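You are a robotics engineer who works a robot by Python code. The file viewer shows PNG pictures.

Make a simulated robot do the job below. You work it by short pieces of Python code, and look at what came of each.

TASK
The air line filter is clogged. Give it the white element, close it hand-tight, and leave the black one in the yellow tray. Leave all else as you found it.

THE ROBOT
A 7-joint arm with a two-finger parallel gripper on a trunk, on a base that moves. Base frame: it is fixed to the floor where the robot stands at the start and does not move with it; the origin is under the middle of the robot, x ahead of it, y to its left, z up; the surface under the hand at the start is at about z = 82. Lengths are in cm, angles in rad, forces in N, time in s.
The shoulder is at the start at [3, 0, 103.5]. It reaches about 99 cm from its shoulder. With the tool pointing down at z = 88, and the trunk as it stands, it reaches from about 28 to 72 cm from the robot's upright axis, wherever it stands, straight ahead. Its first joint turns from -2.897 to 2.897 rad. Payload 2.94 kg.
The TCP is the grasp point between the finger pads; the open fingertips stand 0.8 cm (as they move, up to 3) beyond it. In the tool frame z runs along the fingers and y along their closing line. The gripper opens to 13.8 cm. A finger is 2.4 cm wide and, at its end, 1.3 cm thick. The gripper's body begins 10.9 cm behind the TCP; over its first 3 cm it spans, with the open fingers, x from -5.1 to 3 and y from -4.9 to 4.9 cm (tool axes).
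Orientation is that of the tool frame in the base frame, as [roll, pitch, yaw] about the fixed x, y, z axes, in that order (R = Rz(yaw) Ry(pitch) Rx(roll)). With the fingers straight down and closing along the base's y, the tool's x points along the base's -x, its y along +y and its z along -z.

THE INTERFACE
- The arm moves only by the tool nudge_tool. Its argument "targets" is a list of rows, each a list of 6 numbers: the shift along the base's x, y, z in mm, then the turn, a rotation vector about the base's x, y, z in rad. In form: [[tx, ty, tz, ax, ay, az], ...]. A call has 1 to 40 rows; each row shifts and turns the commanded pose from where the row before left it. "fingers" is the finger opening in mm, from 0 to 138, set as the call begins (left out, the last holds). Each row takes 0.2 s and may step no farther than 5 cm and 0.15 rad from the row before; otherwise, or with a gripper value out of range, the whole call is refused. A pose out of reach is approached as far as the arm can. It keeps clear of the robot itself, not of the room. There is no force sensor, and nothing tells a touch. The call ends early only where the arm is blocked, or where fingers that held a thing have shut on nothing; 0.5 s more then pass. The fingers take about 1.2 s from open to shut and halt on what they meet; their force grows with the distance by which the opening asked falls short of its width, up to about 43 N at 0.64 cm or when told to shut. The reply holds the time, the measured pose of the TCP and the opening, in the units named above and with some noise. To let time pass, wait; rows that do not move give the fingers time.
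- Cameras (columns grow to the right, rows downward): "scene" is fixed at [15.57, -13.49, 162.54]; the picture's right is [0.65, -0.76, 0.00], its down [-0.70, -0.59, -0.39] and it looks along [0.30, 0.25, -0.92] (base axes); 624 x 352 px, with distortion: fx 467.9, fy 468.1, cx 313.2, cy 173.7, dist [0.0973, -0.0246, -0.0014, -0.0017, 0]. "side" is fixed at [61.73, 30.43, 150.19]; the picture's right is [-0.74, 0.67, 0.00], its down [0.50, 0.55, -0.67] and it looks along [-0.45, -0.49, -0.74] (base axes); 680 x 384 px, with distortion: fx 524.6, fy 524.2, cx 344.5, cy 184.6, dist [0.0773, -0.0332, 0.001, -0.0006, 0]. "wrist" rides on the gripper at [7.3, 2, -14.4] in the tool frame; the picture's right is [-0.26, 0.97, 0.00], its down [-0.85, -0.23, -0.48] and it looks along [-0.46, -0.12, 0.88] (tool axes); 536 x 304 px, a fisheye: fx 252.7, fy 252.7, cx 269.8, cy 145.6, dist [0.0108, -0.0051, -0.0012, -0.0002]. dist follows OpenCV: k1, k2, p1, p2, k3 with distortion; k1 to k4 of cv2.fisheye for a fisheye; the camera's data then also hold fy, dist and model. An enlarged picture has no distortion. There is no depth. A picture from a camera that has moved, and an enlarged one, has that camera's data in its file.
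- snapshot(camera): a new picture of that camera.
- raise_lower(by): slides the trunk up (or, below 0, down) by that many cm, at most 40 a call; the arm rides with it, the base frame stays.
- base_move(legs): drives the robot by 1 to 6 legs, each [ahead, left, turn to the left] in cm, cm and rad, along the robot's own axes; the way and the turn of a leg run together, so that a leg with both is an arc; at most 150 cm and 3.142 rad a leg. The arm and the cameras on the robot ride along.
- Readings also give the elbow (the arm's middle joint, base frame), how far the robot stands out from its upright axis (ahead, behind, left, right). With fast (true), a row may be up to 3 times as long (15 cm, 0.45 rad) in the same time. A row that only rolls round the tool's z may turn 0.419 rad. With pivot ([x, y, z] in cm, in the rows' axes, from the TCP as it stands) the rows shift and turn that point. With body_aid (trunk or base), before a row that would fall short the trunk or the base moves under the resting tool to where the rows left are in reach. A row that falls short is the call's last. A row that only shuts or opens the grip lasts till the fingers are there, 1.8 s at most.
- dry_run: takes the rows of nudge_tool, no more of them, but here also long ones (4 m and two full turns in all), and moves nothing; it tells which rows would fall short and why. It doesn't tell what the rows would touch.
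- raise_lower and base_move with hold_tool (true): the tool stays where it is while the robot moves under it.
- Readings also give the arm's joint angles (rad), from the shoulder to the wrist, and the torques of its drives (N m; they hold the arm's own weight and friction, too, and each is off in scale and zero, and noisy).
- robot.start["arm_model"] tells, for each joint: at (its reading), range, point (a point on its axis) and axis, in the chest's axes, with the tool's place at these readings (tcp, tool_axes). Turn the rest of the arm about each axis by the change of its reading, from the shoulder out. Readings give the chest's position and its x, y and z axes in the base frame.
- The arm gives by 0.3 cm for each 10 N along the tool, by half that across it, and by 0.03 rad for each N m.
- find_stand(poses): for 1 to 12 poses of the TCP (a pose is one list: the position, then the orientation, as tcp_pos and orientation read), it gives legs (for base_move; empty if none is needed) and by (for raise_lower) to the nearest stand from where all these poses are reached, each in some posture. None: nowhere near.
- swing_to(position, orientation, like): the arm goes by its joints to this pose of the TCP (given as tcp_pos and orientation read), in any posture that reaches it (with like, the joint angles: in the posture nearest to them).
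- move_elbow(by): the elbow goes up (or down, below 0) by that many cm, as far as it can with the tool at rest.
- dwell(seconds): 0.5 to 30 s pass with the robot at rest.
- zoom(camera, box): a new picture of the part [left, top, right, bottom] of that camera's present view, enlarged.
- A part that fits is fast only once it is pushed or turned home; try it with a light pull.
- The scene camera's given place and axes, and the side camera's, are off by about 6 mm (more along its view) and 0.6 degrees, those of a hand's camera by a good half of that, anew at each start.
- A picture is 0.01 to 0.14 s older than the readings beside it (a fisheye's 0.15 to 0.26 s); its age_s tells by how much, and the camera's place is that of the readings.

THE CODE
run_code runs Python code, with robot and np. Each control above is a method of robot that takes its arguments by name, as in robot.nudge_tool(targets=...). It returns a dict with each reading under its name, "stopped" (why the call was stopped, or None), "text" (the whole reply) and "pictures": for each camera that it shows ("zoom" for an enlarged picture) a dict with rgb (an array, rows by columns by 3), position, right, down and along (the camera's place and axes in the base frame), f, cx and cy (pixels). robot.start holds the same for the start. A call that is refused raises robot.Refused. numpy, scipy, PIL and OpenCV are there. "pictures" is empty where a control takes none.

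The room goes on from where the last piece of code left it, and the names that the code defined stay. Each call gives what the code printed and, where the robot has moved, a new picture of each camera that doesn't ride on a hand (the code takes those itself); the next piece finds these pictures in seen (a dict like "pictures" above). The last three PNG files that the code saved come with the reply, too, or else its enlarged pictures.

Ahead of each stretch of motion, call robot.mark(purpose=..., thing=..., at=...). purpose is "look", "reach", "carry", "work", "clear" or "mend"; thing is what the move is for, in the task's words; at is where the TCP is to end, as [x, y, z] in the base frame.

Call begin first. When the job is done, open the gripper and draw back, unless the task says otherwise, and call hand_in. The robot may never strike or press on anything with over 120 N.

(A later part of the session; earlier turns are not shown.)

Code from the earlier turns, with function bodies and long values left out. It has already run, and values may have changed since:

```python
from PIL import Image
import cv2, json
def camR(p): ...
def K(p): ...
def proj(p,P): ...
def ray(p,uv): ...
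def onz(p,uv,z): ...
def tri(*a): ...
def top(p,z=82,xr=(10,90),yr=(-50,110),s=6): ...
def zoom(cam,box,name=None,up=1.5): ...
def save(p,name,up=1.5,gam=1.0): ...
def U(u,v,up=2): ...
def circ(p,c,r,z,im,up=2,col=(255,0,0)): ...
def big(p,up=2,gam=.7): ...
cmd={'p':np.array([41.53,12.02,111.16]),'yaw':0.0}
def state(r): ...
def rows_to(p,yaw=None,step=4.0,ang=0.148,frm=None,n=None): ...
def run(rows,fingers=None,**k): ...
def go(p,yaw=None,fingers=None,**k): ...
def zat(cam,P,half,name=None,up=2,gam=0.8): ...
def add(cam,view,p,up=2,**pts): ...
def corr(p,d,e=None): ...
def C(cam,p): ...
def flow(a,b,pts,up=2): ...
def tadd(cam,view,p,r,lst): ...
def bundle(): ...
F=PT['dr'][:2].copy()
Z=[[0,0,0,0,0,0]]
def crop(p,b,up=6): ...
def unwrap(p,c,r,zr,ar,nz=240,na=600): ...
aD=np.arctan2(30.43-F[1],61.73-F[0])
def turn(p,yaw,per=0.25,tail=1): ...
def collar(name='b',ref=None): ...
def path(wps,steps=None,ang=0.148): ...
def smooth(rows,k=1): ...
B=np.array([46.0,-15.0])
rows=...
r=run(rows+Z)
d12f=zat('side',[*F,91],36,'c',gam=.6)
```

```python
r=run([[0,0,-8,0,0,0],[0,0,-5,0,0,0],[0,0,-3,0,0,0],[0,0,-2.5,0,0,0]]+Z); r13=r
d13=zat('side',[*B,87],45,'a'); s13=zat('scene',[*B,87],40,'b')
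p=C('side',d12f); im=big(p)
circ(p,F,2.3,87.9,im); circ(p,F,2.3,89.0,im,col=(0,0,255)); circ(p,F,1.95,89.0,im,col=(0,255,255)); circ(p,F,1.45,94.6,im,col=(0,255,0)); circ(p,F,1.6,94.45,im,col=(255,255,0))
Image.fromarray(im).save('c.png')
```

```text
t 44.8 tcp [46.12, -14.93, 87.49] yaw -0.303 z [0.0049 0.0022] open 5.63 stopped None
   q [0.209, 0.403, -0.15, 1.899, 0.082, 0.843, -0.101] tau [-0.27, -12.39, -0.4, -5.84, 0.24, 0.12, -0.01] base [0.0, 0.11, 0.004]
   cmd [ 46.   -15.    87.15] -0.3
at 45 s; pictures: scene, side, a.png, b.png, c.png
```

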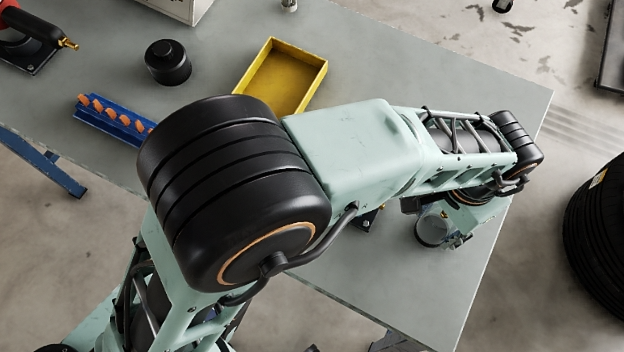

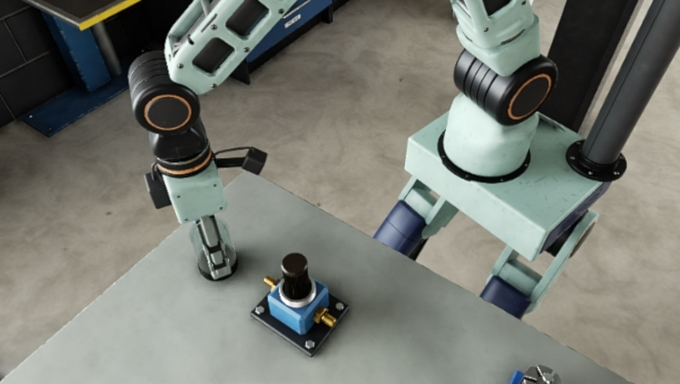

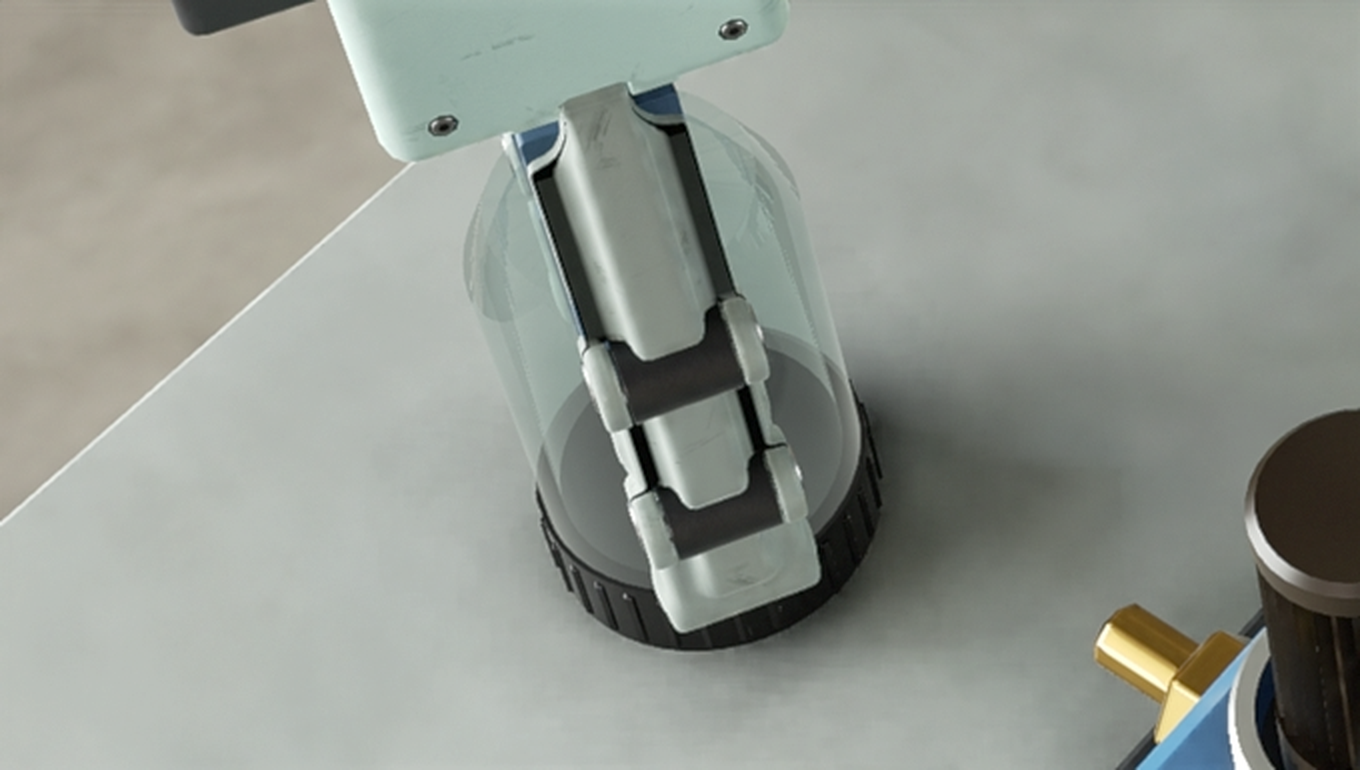

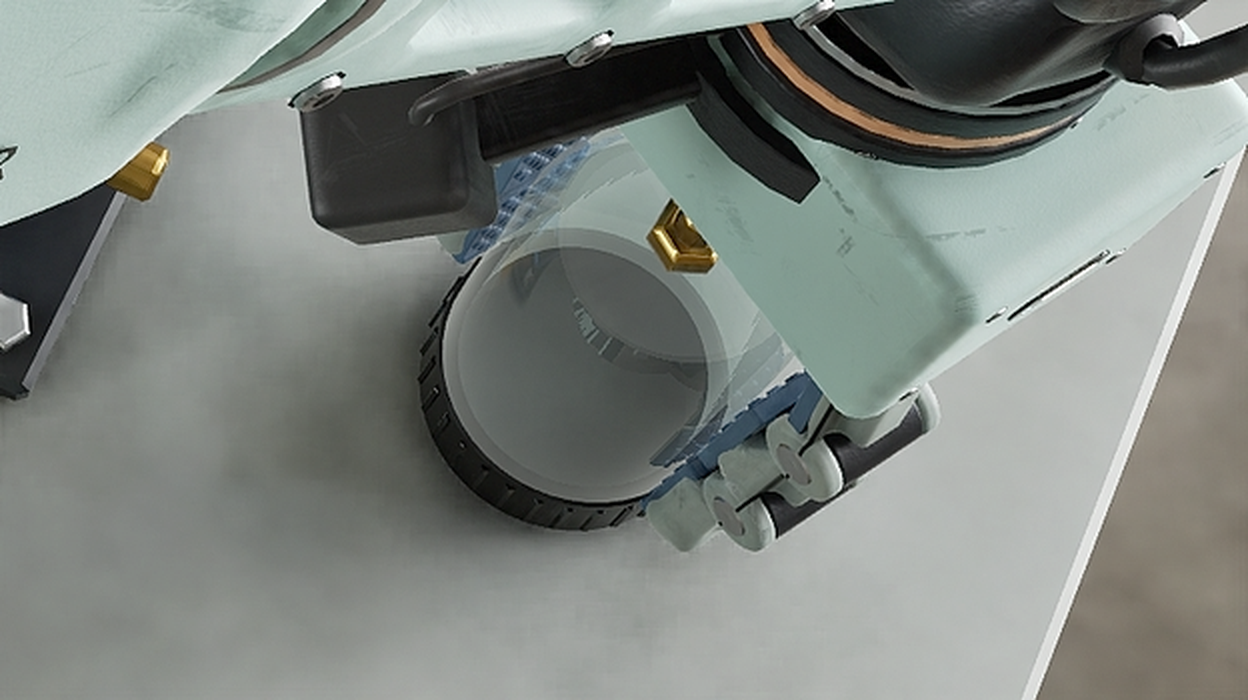

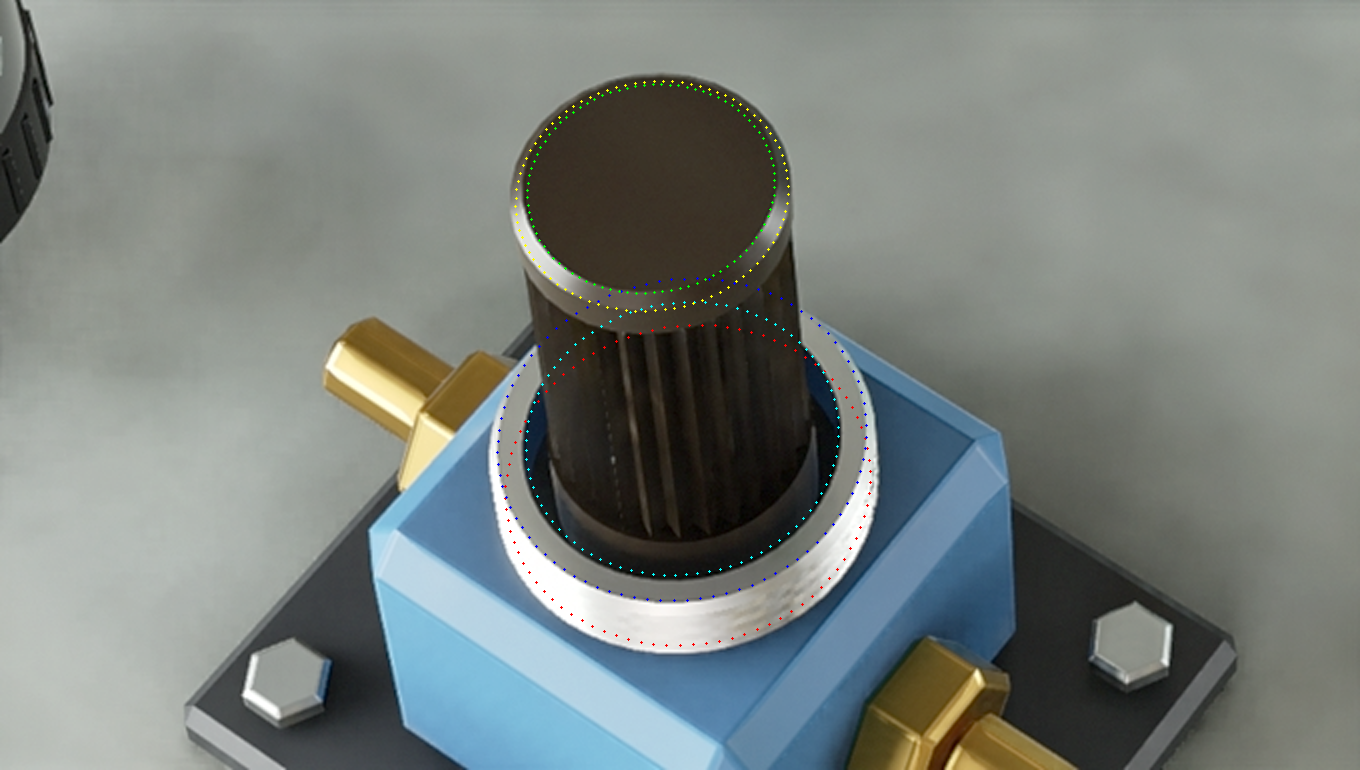

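```python
robot.mark(purpose='clear',thing='air line filter bowl',at=[46,-15,97])
r=run([[0,0,1.5,0,0,0]]+Z,fingers=74)
robot.mark(purpose='reach',thing='black element',at=[41.84,-0.54,93.1])
rows=smooth(path([[46.05,-15,99.0],[44.5,-9.5,101,-0.2],[41.82,-0.7,100.2,0.0],[41.8,-0.55,96],[41.8,-0.55,93.1]],[3,3.5,3.3,2.2,1.5]))
r=run(rows+Z); r14=r
w14=zat('wrist',[*F,93],70,'a'); d14=zat('side',[*F,92],40,'b')
```

```text
t 45.5 tcp [45.93, -14.75, 87.38] yaw -0.303 z [0.0049 0.0022] open 7.35 stopped None
   q [0.209, 0.4, -0.15, 1.904, 0.082, 0.841, -0.099] tau [-0.3, -14.43, -1.44, -7.03, 0.02, 0.03, 0.05] base [0.0, 0.11, 0.004]
   cmd [ 46.  -15.   87.3] -0.3
t 48.7 tcp [41.86, -0.43, 93.25] yaw -0.005 z [-0.001  -0.0006] open 7.3 stopped None
   q [0.002, 0.152, -0.009, 2.059, 0.002, 0.932, -0.007] tau [-0.22, -10.62, -0.55, -7.03, 0.11, -0.12, 0.04] base [0.0, 0.11, 0.004]
   cmd [41.8  -0.55 93.1 ] -0.0
at 49 s; pictures: scene, side, a.png, b.png
```

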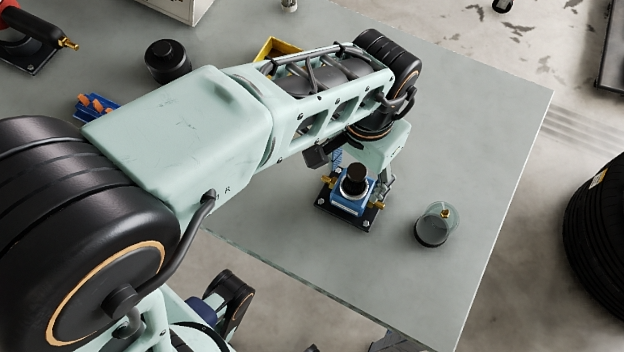

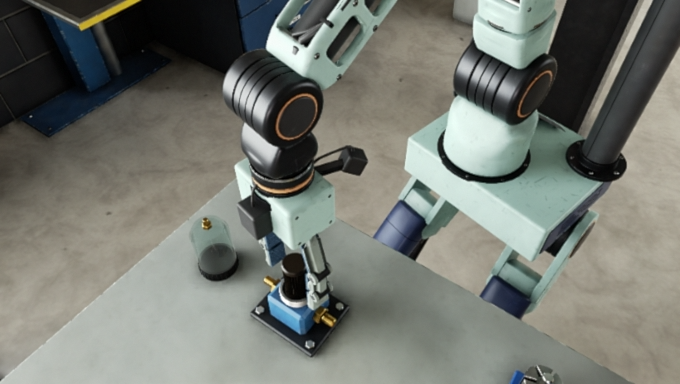

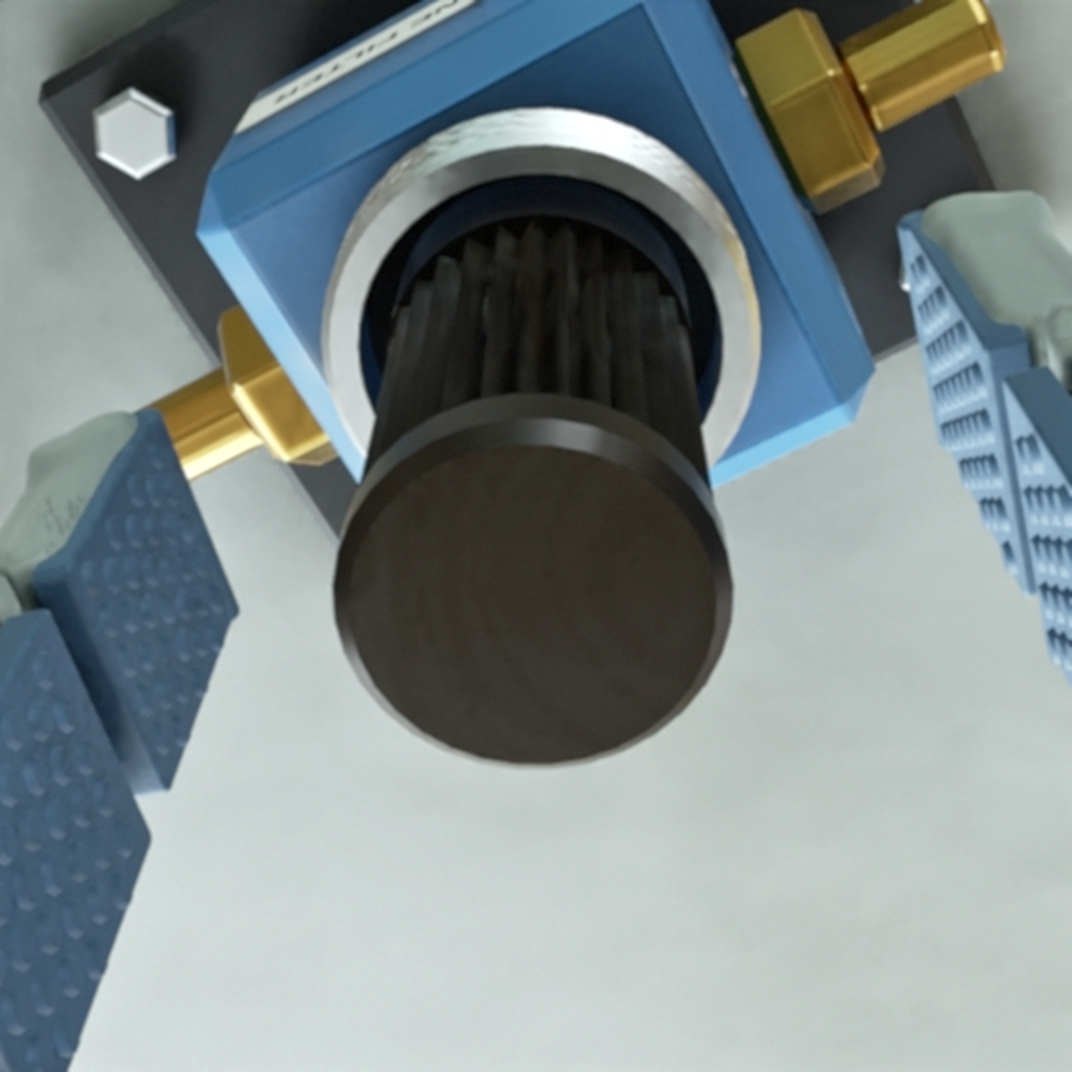

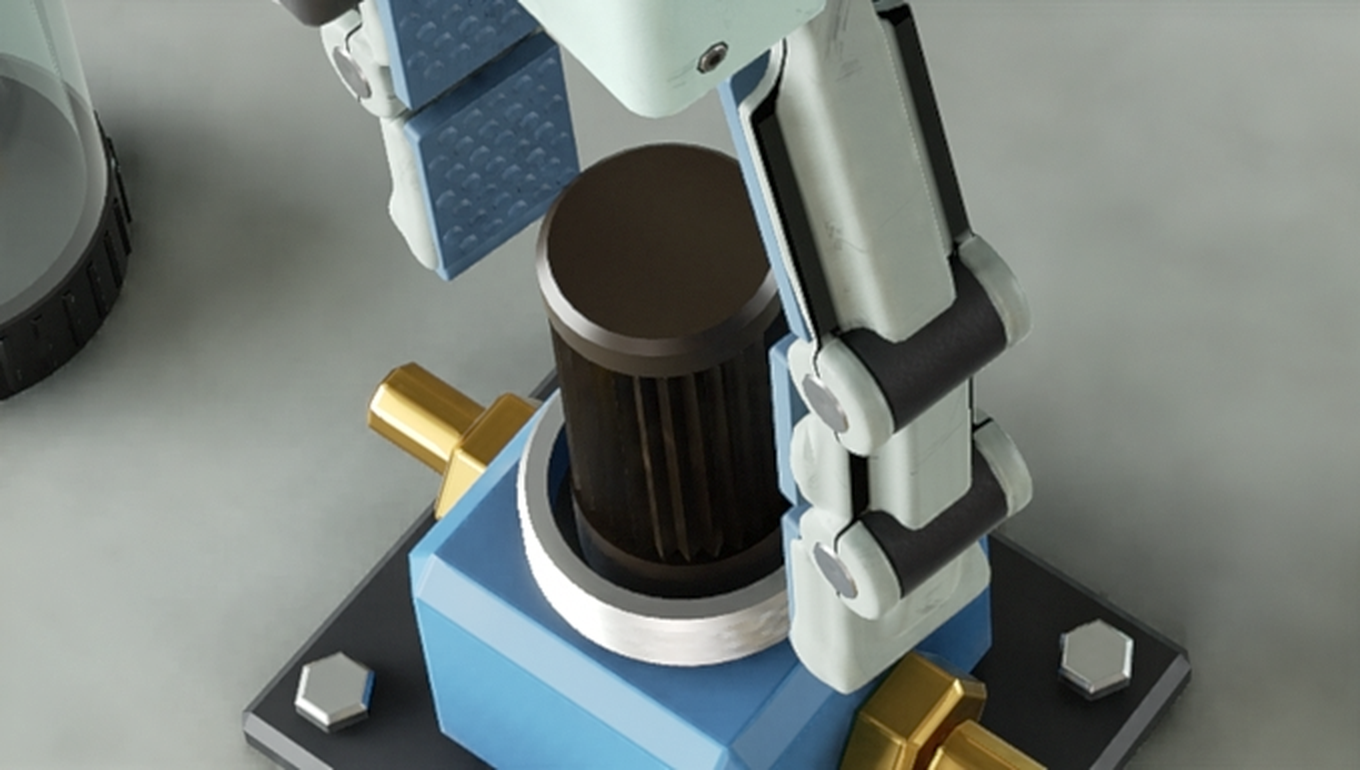

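```python
s14=zat('scene',[*F,92],30)
sB=zat('scene',[*B,88],34); dB=zat('side',[*B,88],38)
robot.mark(purpose='work',thing='black element (pull off)',at=[41.84,-0.54,94.3])
r=run(Z,fingers=0); r15=r
w15=zat('wrist',[*F,93],70)
r=run([[0,0,3,0,0,0]]*4+Z); r16=r
w16=zat('wrist',[*F,93],70,'a'); d16=zat('side',[*F,92],40,'b')
```

```text
t 49.8 tcp [41.92, -0.53, 93.26] yaw -0.005 z [-0.001  -0.0016] open 3.2 stopped None
   q [0.002, 0.15, -0.01, 2.059, 0.0, 0.934, -0.007] tau [-0.85, -10.47, 0.49, -7.1, 0.67, -0.05, 0.03] base [0.0, 0.11, 0.004]
   cmd [41.8  -0.55 93.1 ] -0.0
t 50.9 tcp [41.93, -0.53, 93.27] yaw -0.003 z [-0.005  -0.0026] open 3.2 stopped None
   q [0.002, 0.148, -0.01, 2.058, 0.0, 0.939, -0.009] tau [-0.57, -20.69, 0.06, -16.59, 0.59, -0.21, 0.01] base [0.0, 0.11, 0.004]
   cmd [41.8  -0.55 94.3 ] -0.0
at 51 s; pictures: scene, side, a.png, b.png
```

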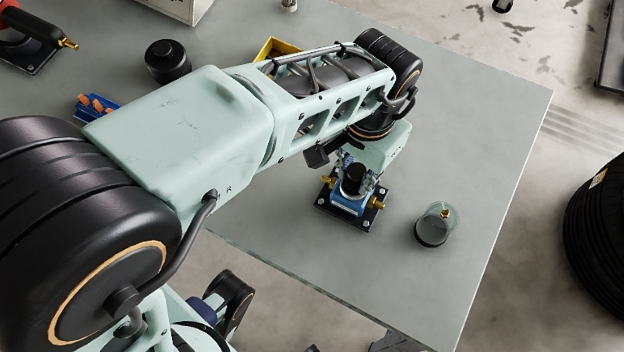

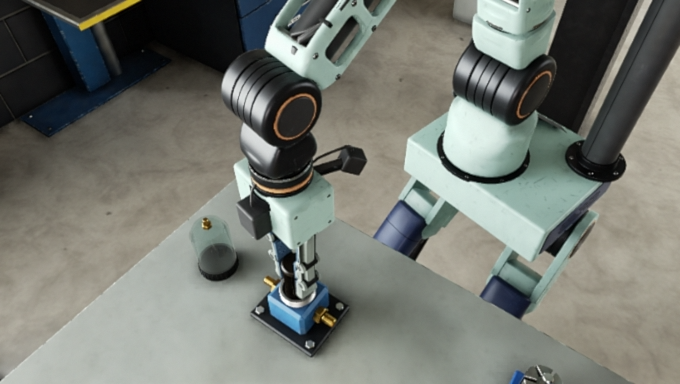

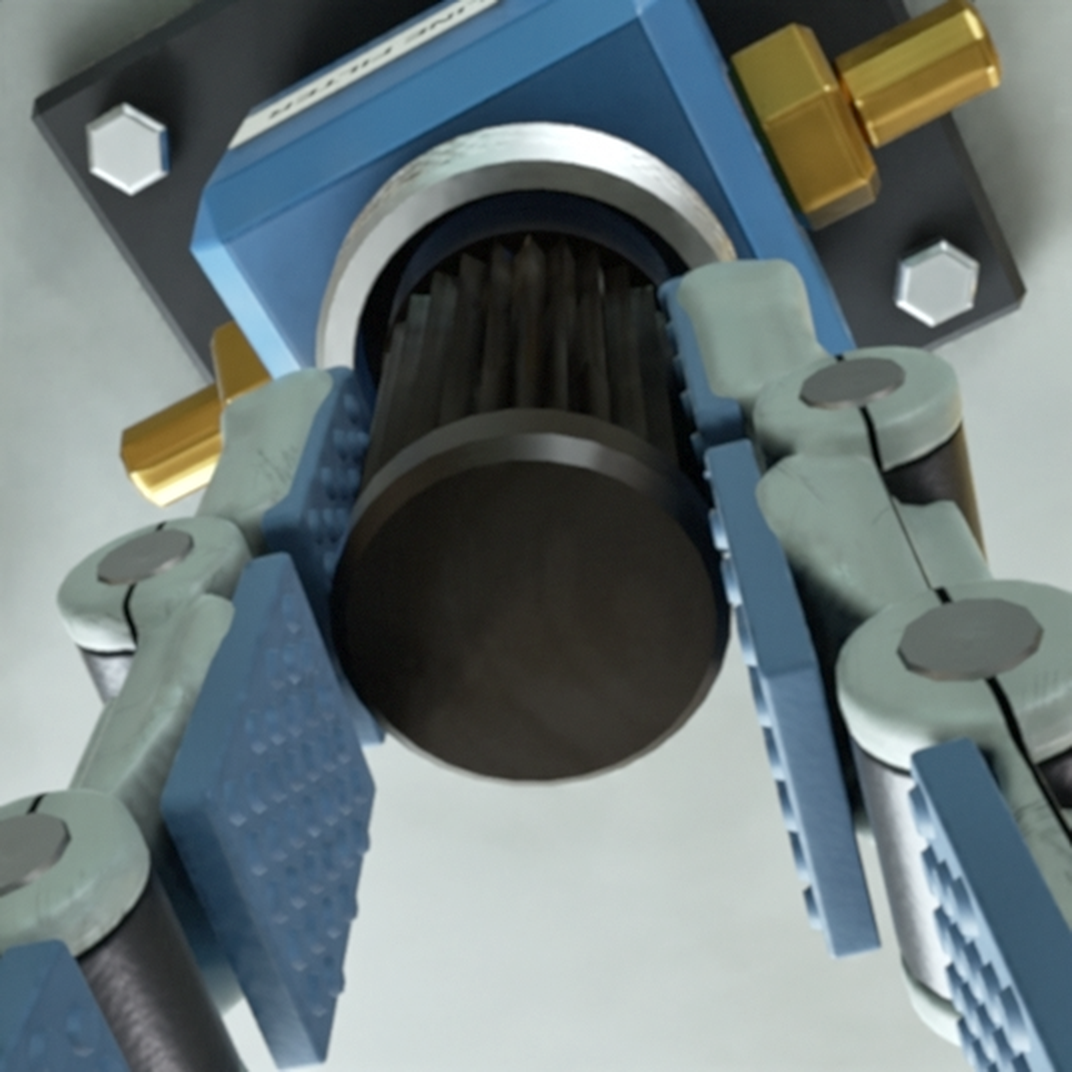

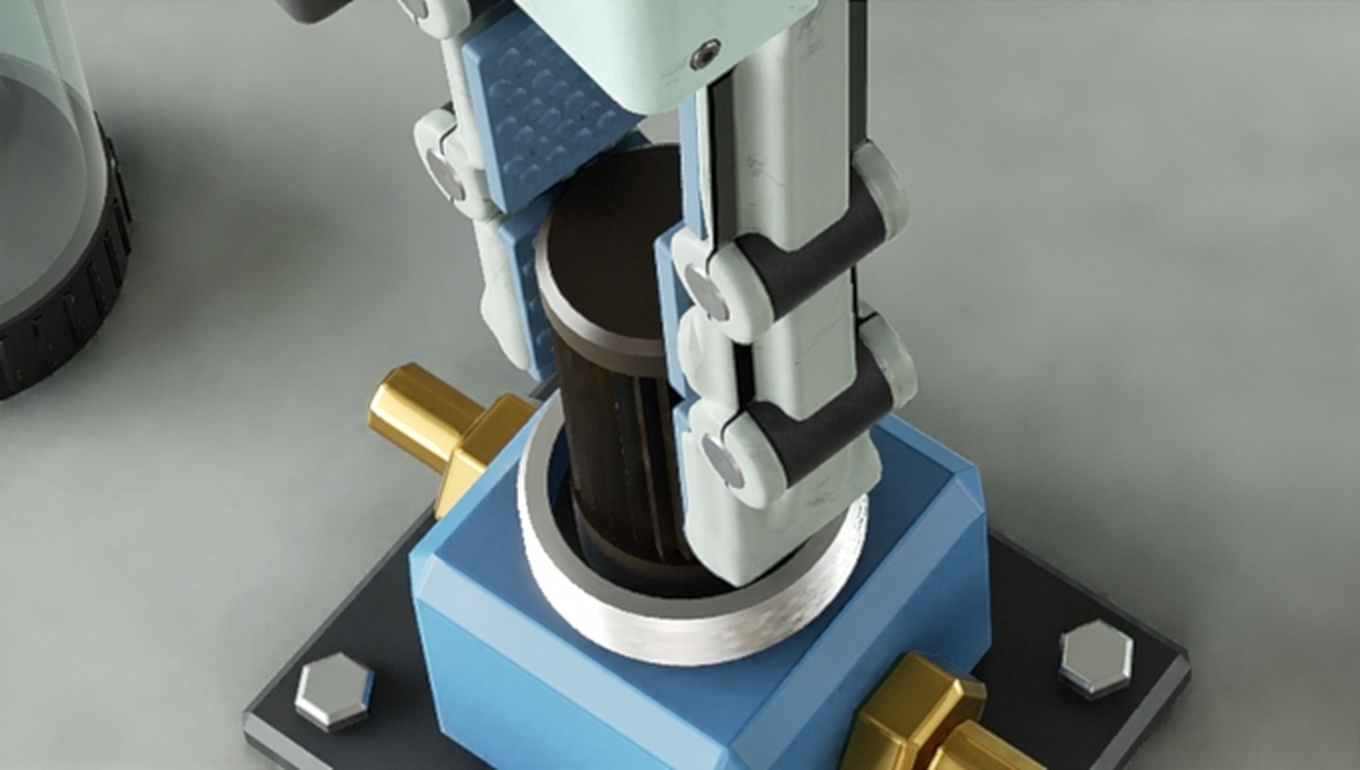

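```python
robot.mark(purpose='work',thing='black element (turn loose)',at=[41.88,-0.54,93.4])
r=run([[0.4,0,-4,0,0,0.02],[0.4,0,-3,0,0,0.03],[0,0,0,0,0,0.05]]+Z); r17=r
w17=zat('wrist',[*F,93],70,'a'); d17=zat('side',[*F,92],40,'b')
```

```text
t 51.8 tcp [41.93, -0.53, 93.27] yaw 0.089 z [-0.0028 -0.0019] open 3.2 stopped None
   q [0.009, 0.15, -0.002, 2.058, -0.002, 0.937, -0.099] tau [-0.68, -14.51, 0.82, -11.18, 0.49, -0.39, -0.13] base [0.0, 0.11, 0.004]
   cmd [41.88 -0.55 93.6 ] 0.1
at 52 s; pictures: scene, side, a.png, b.png
```

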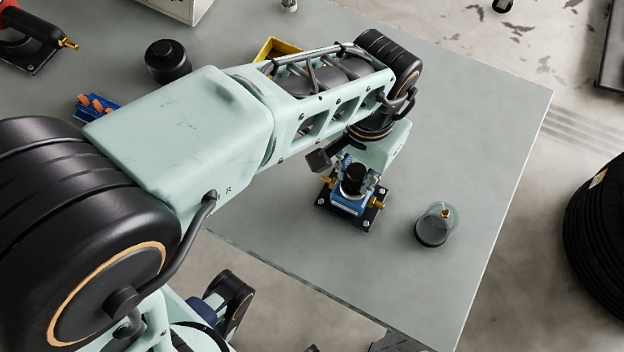

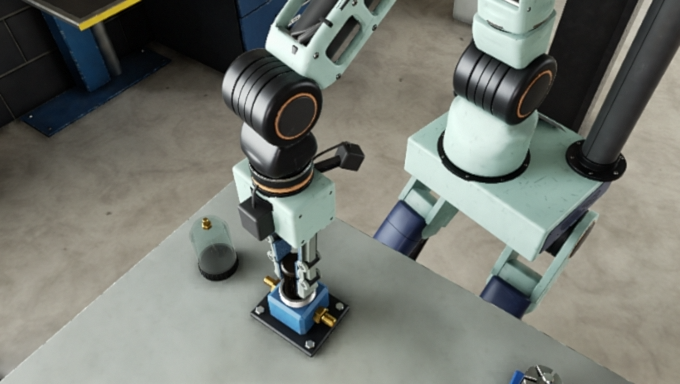

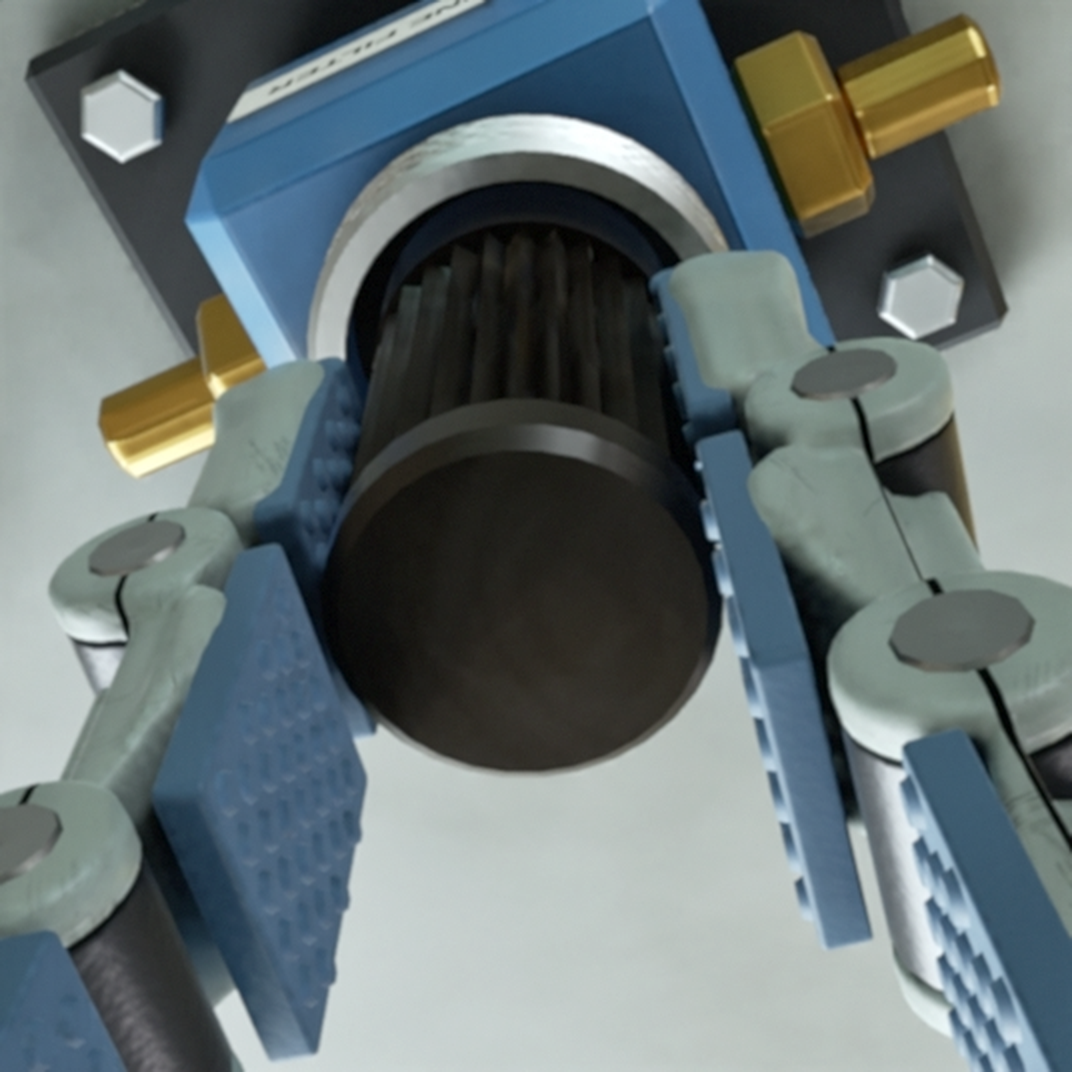

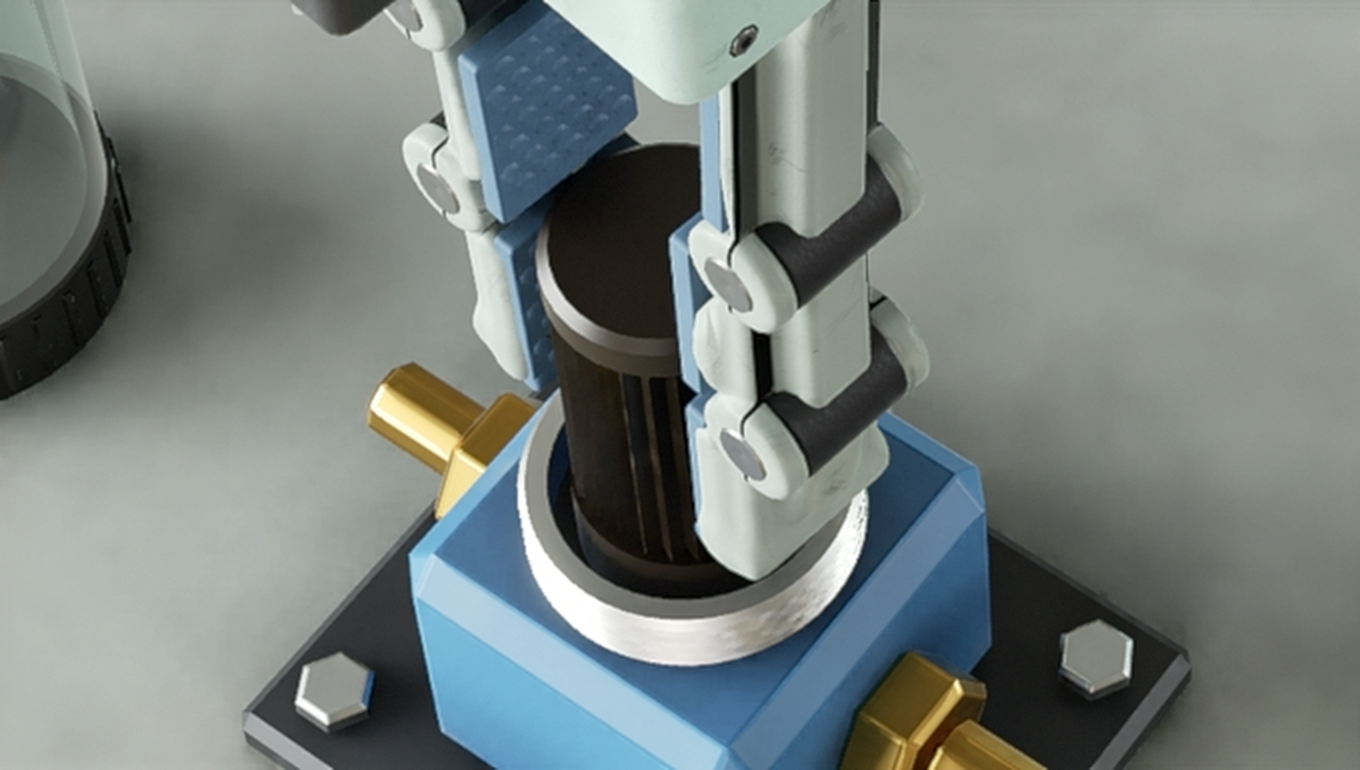

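```python
def edge_fit(p,c,r,z,pol,arange=(0,2*np.pi),w=5,n=60):
    t=np.linspace(*arange,n); P=np.c_[c[0]+r*np.cos(t),c[1]+r*np.sin(t),np.full(n,z)]
    uv=proj(p,P); nv=proj(p,P+0.05*np.c_[np.cos(t),np.sin(t),0*t])-uv; nv/=np.linalg.norm(nv,axis=1)[:,None]
    g=cv2.GaussianBlur(p['rgb'].astype(np.float32).mean(2),(0,0),0.8); s=np.linspace(-w,w,8*w+1)
    m=(uv[:,None]+nv[:,None]*s[None,:,None]).astype(np.float32)
    pr=cv2.remap(g,m[...,0],m[...,1],cv2.INTER_CUBIC); d=np.gradient(pr,axis=1); d=d*pol if pol else abs(d)
    i=d.argmax(1); return uv+nv*s[i][:,None], d.max(1)
def cap(p,name='c',a0=-1.3,a1=1.3):
    ims=[unwrap(C('side',q),F,1.63,(92.5,96.5),(aD+a0,aD+a1),400,500)[0] for q in (d14,p)]
    im=np.hstack(ims).copy()
    for z in np.arange(93,96.5,.5): im[int((96.5-z)*100),::6]=(255,0,0)
    save(im,name,1.3,.5)
    for I in ims:
        o=[]
        for a in range(50,450,50):
            g=np.convolve(I[:,a:a+50].astype(float).mean((1,2)),np.ones(15)/15,'same'); o.append(round(96.5-(100+np.argmax(g[100:260]))/100,2))
        print(o)
robot.mark(purpose='work',thing='black element (unscrew)',at=[41.88,-0.54,93.5])
r=turn([41.86,-0.52,93.55],2.8,per=0.27); r18=r
w18=zat('wrist',[*F,93],70,'a'); d18=zat('side',[*F,92],40,'b'); s18=zat('scene',[*F,92],30,'c')
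```

```text
t 54.2 tcp [41.77, -0.48, 93.45] yaw 2.793 z [-0.0021  0.0001] open 3.2 stopped None
   q [0.237, 0.154, 0.244, 2.058, -0.047, 0.939, -2.761] tau [-0.07, -14.14, 0.74, -12.94, 0.44, -1.36, -0.03] base [0.0, 0.11, 0.004]
   cmd [41.86 -0.52 93.55] 2.8
at 54 s; pictures: scene, side, a.png, b.png, c.png
```

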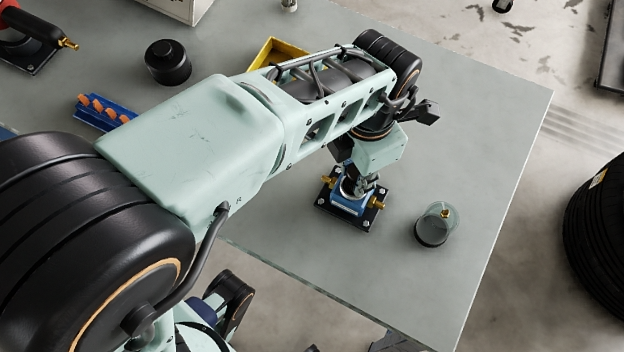

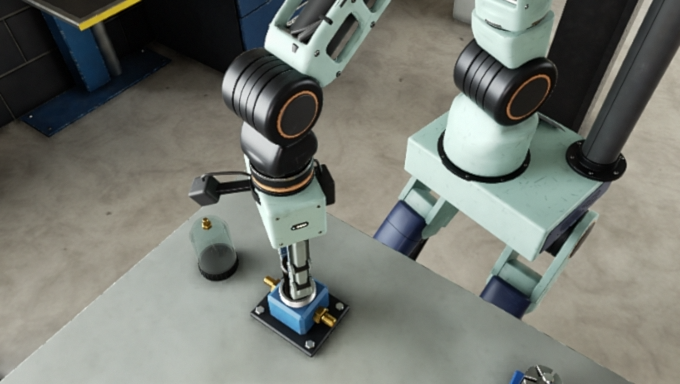

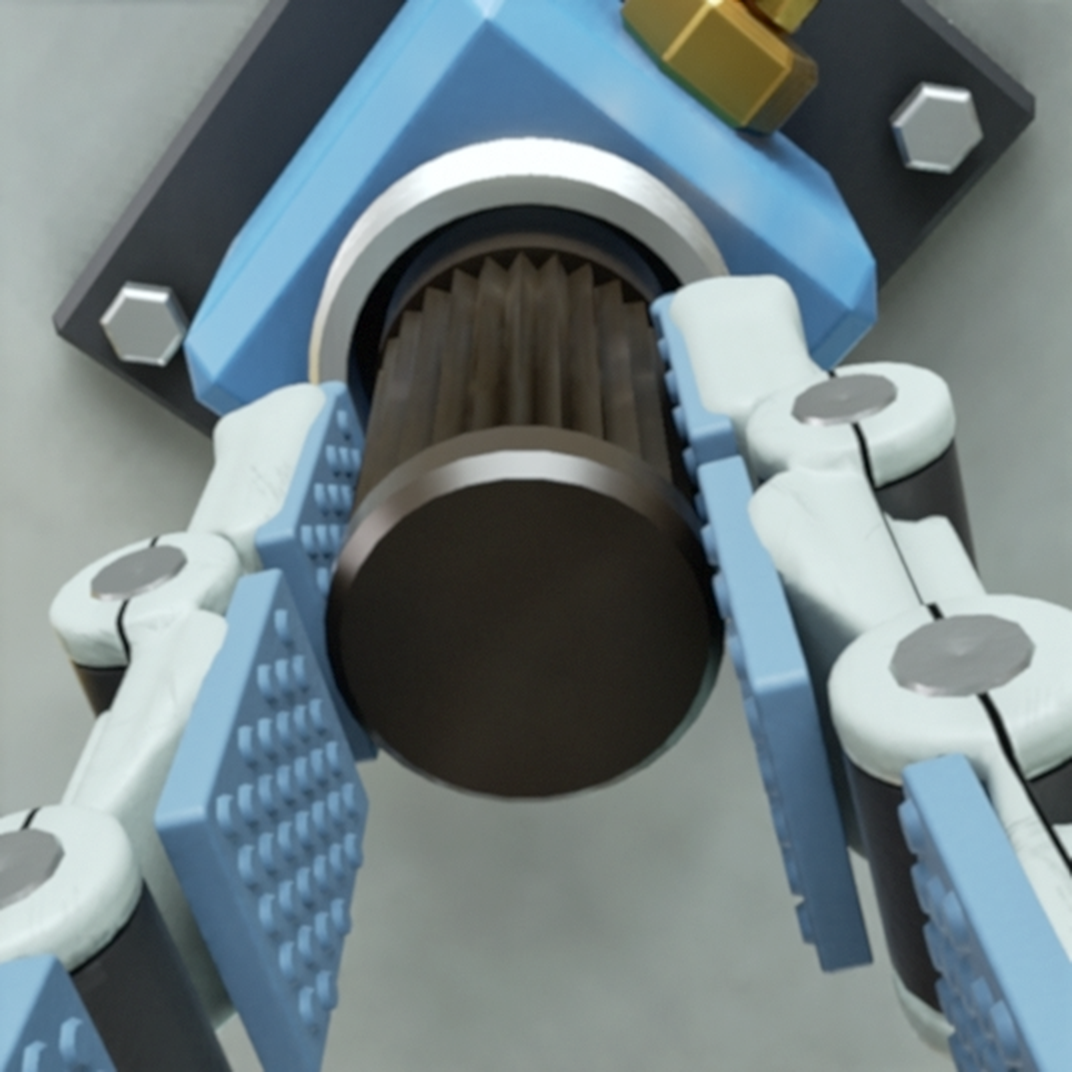

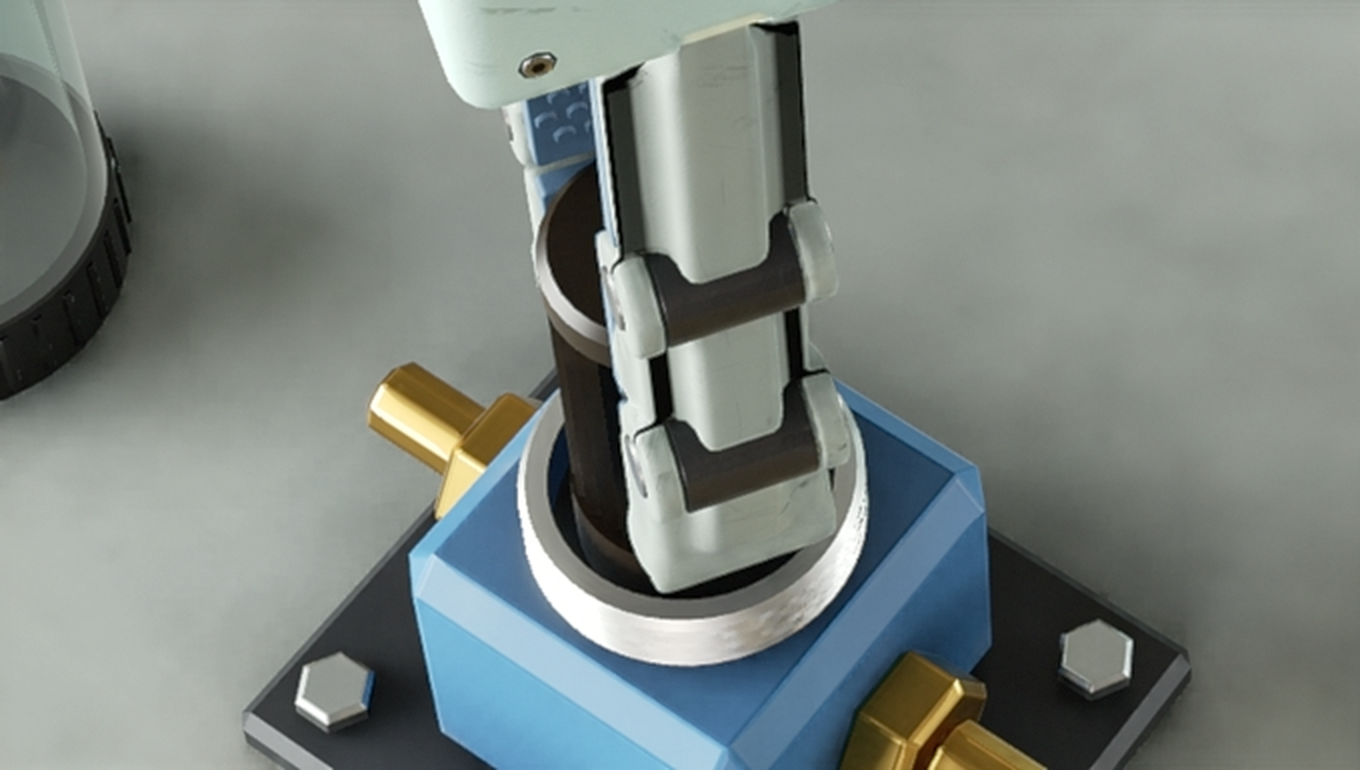

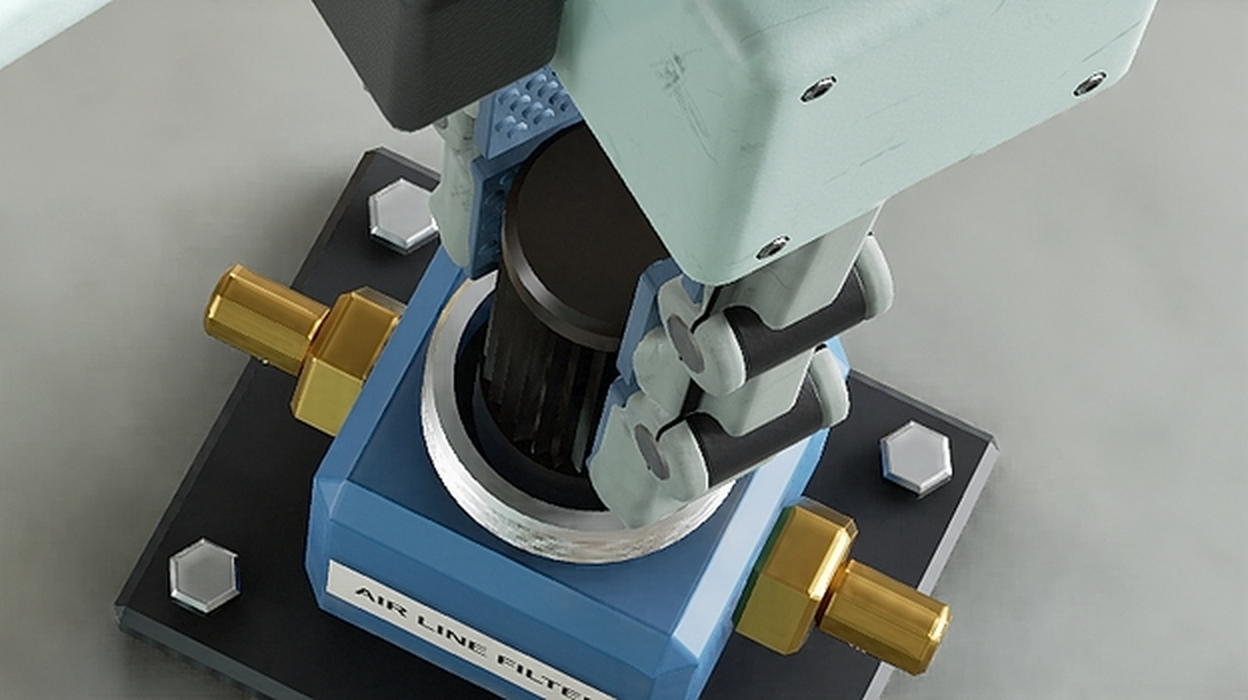

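```python
aS=np.arctan2(-13.49-F[1],15.57-F[0])
def dz_match(cam,p0,p1,r,zr,ar,rng=(-.3,.6)):
    a=unwrap(C(cam,p0),F,r,zr,ar,120,60)[0].astype(float).mean(2); a=np.diff(cv2.GaussianBlur(a,(0,0),2),axis=0)
    best=[]
    for dz in np.arange(*rng,.005):
        b=unwrap(C(cam,p1),F,r,(zr[0]+dz,zr[1]+dz),ar,120,60)[0].astype(float).mean(2); b=np.diff(cv2.GaussianBlur(b,(0,0),2),axis=0)
        best.append((np.corrcoef(a.ravel(),b.ravel())[0,1],dz))
    return np.round(max(best),3)
print(dz_match('side',d14,d18,1.63,(93.8,95.2),(aD-1.2,aD-0.7)))
print(dz_match('scene',s14,s18,1.63,(93.6,95.4),(aS-0.9,aS+0.2)))
cap(d18)
```

```text
[0.991 0.04 ]
[0.984 0.095]
[np.float64(94.94), np.float64(94.88), np.float64(94.82), np.float64(94.63), np.float64(95.01), np.float64(95.5), np.float64(94.91), np.float64(95.01)]
[np.float64(94.98), np.float64(94.93), np.float64(94.33), np.float64(94.65), np.float64(94.15), np.float64(94.03), np.float64(93.91), np.float64(93.91)]
at 54 s; pictures: c.png
```

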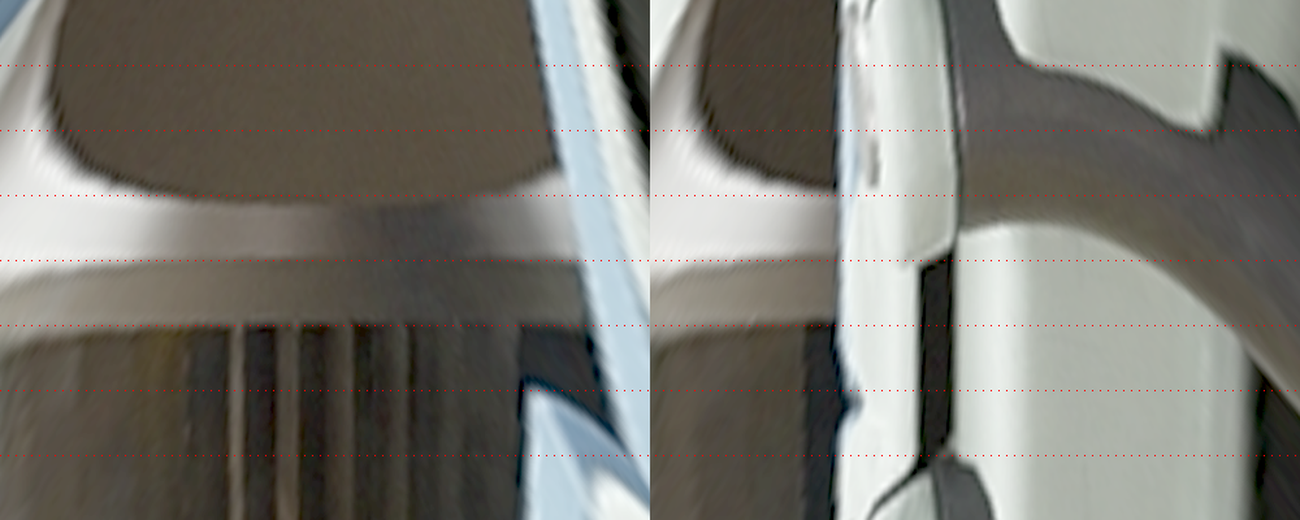

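```python
robot.mark(purpose='work',thing='black element (unscrew)',at=[41.86,-0.52,93.7])
r=run([[0,0,-2.5,0,0,0]]+Z+[[-.3/14,0,0,0,0,-0.4]]*14,fingers=48)
d19a=zat('side',[*F,92],40); s19a=zat('scene',[*F,92],30)
print(dz_match('side',d14,d19a,1.63,(93.8,95.2),(aD-1.0,aD+.3)))
r=run(Z,fingers=0); r19a=r
r=turn([41.85,-0.52,93.66],0.0,per=0.28); r19=r
d19=zat('side',[*F,92],40,'b'); s19=zat('scene',[*F,92],30,'c')
print(dz_match('side',d14,d19,1.63,(93.8,95.2),(aD-1.0,aD-0.2)))
print(dz_match('scene',s14,s19,1.63,(93.6,95.4),(aS-0.9,aS+0.2)))
```

```text
t 57.9 tcp [41.94, -0.55, 93.46] yaw -2.805 z [-0.003  -0.0004] open 4.75 stopped None
   q [-0.239, 0.157, -0.274, 2.053, 0.051, 0.941, 2.744] tau [-0.08, -11.17, -0.8, -6.9, -0.01, -0.12, 0.05] base [0.0, 0.11, 0.004]
   cmd [41.83 -0.52 93.3 ] -2.8
[0.992 0.065]
t 58.6 tcp [41.82, -0.48, 93.35] yaw -2.807 z [-0.0023 -0.0025] open 3.3 stopped None
   q [-0.239, 0.157, -0.274, 2.054, 0.052, 0.941, 2.744] tau [0.83, -10.51, -1.79, -7.93, -0.33, -0.48, -0.05] base [0.0, 0.11, 0.004]
   cmd [41.83 -0.52 93.3 ] -2.8
t 61.0 tcp [41.85, -0.37, 93.36] yaw -0.001 z [-0.008   0.0006] open 3.3 stopped None
   q [-0.002, 0.148, -0.016, 2.054, 0.003, 0.944, -0.016] tau [0.89, -14.38, -1.01, -11.61, -0.22, -0.6, -0.06] base [0.0, 0.11, 0.004]
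   cmd [41.85 -0.52 93.66] 0.0
[0.982 0.12 ]
[0.974 0.165]
at 61 s; pictures: scene, side, b.png, c.png
```

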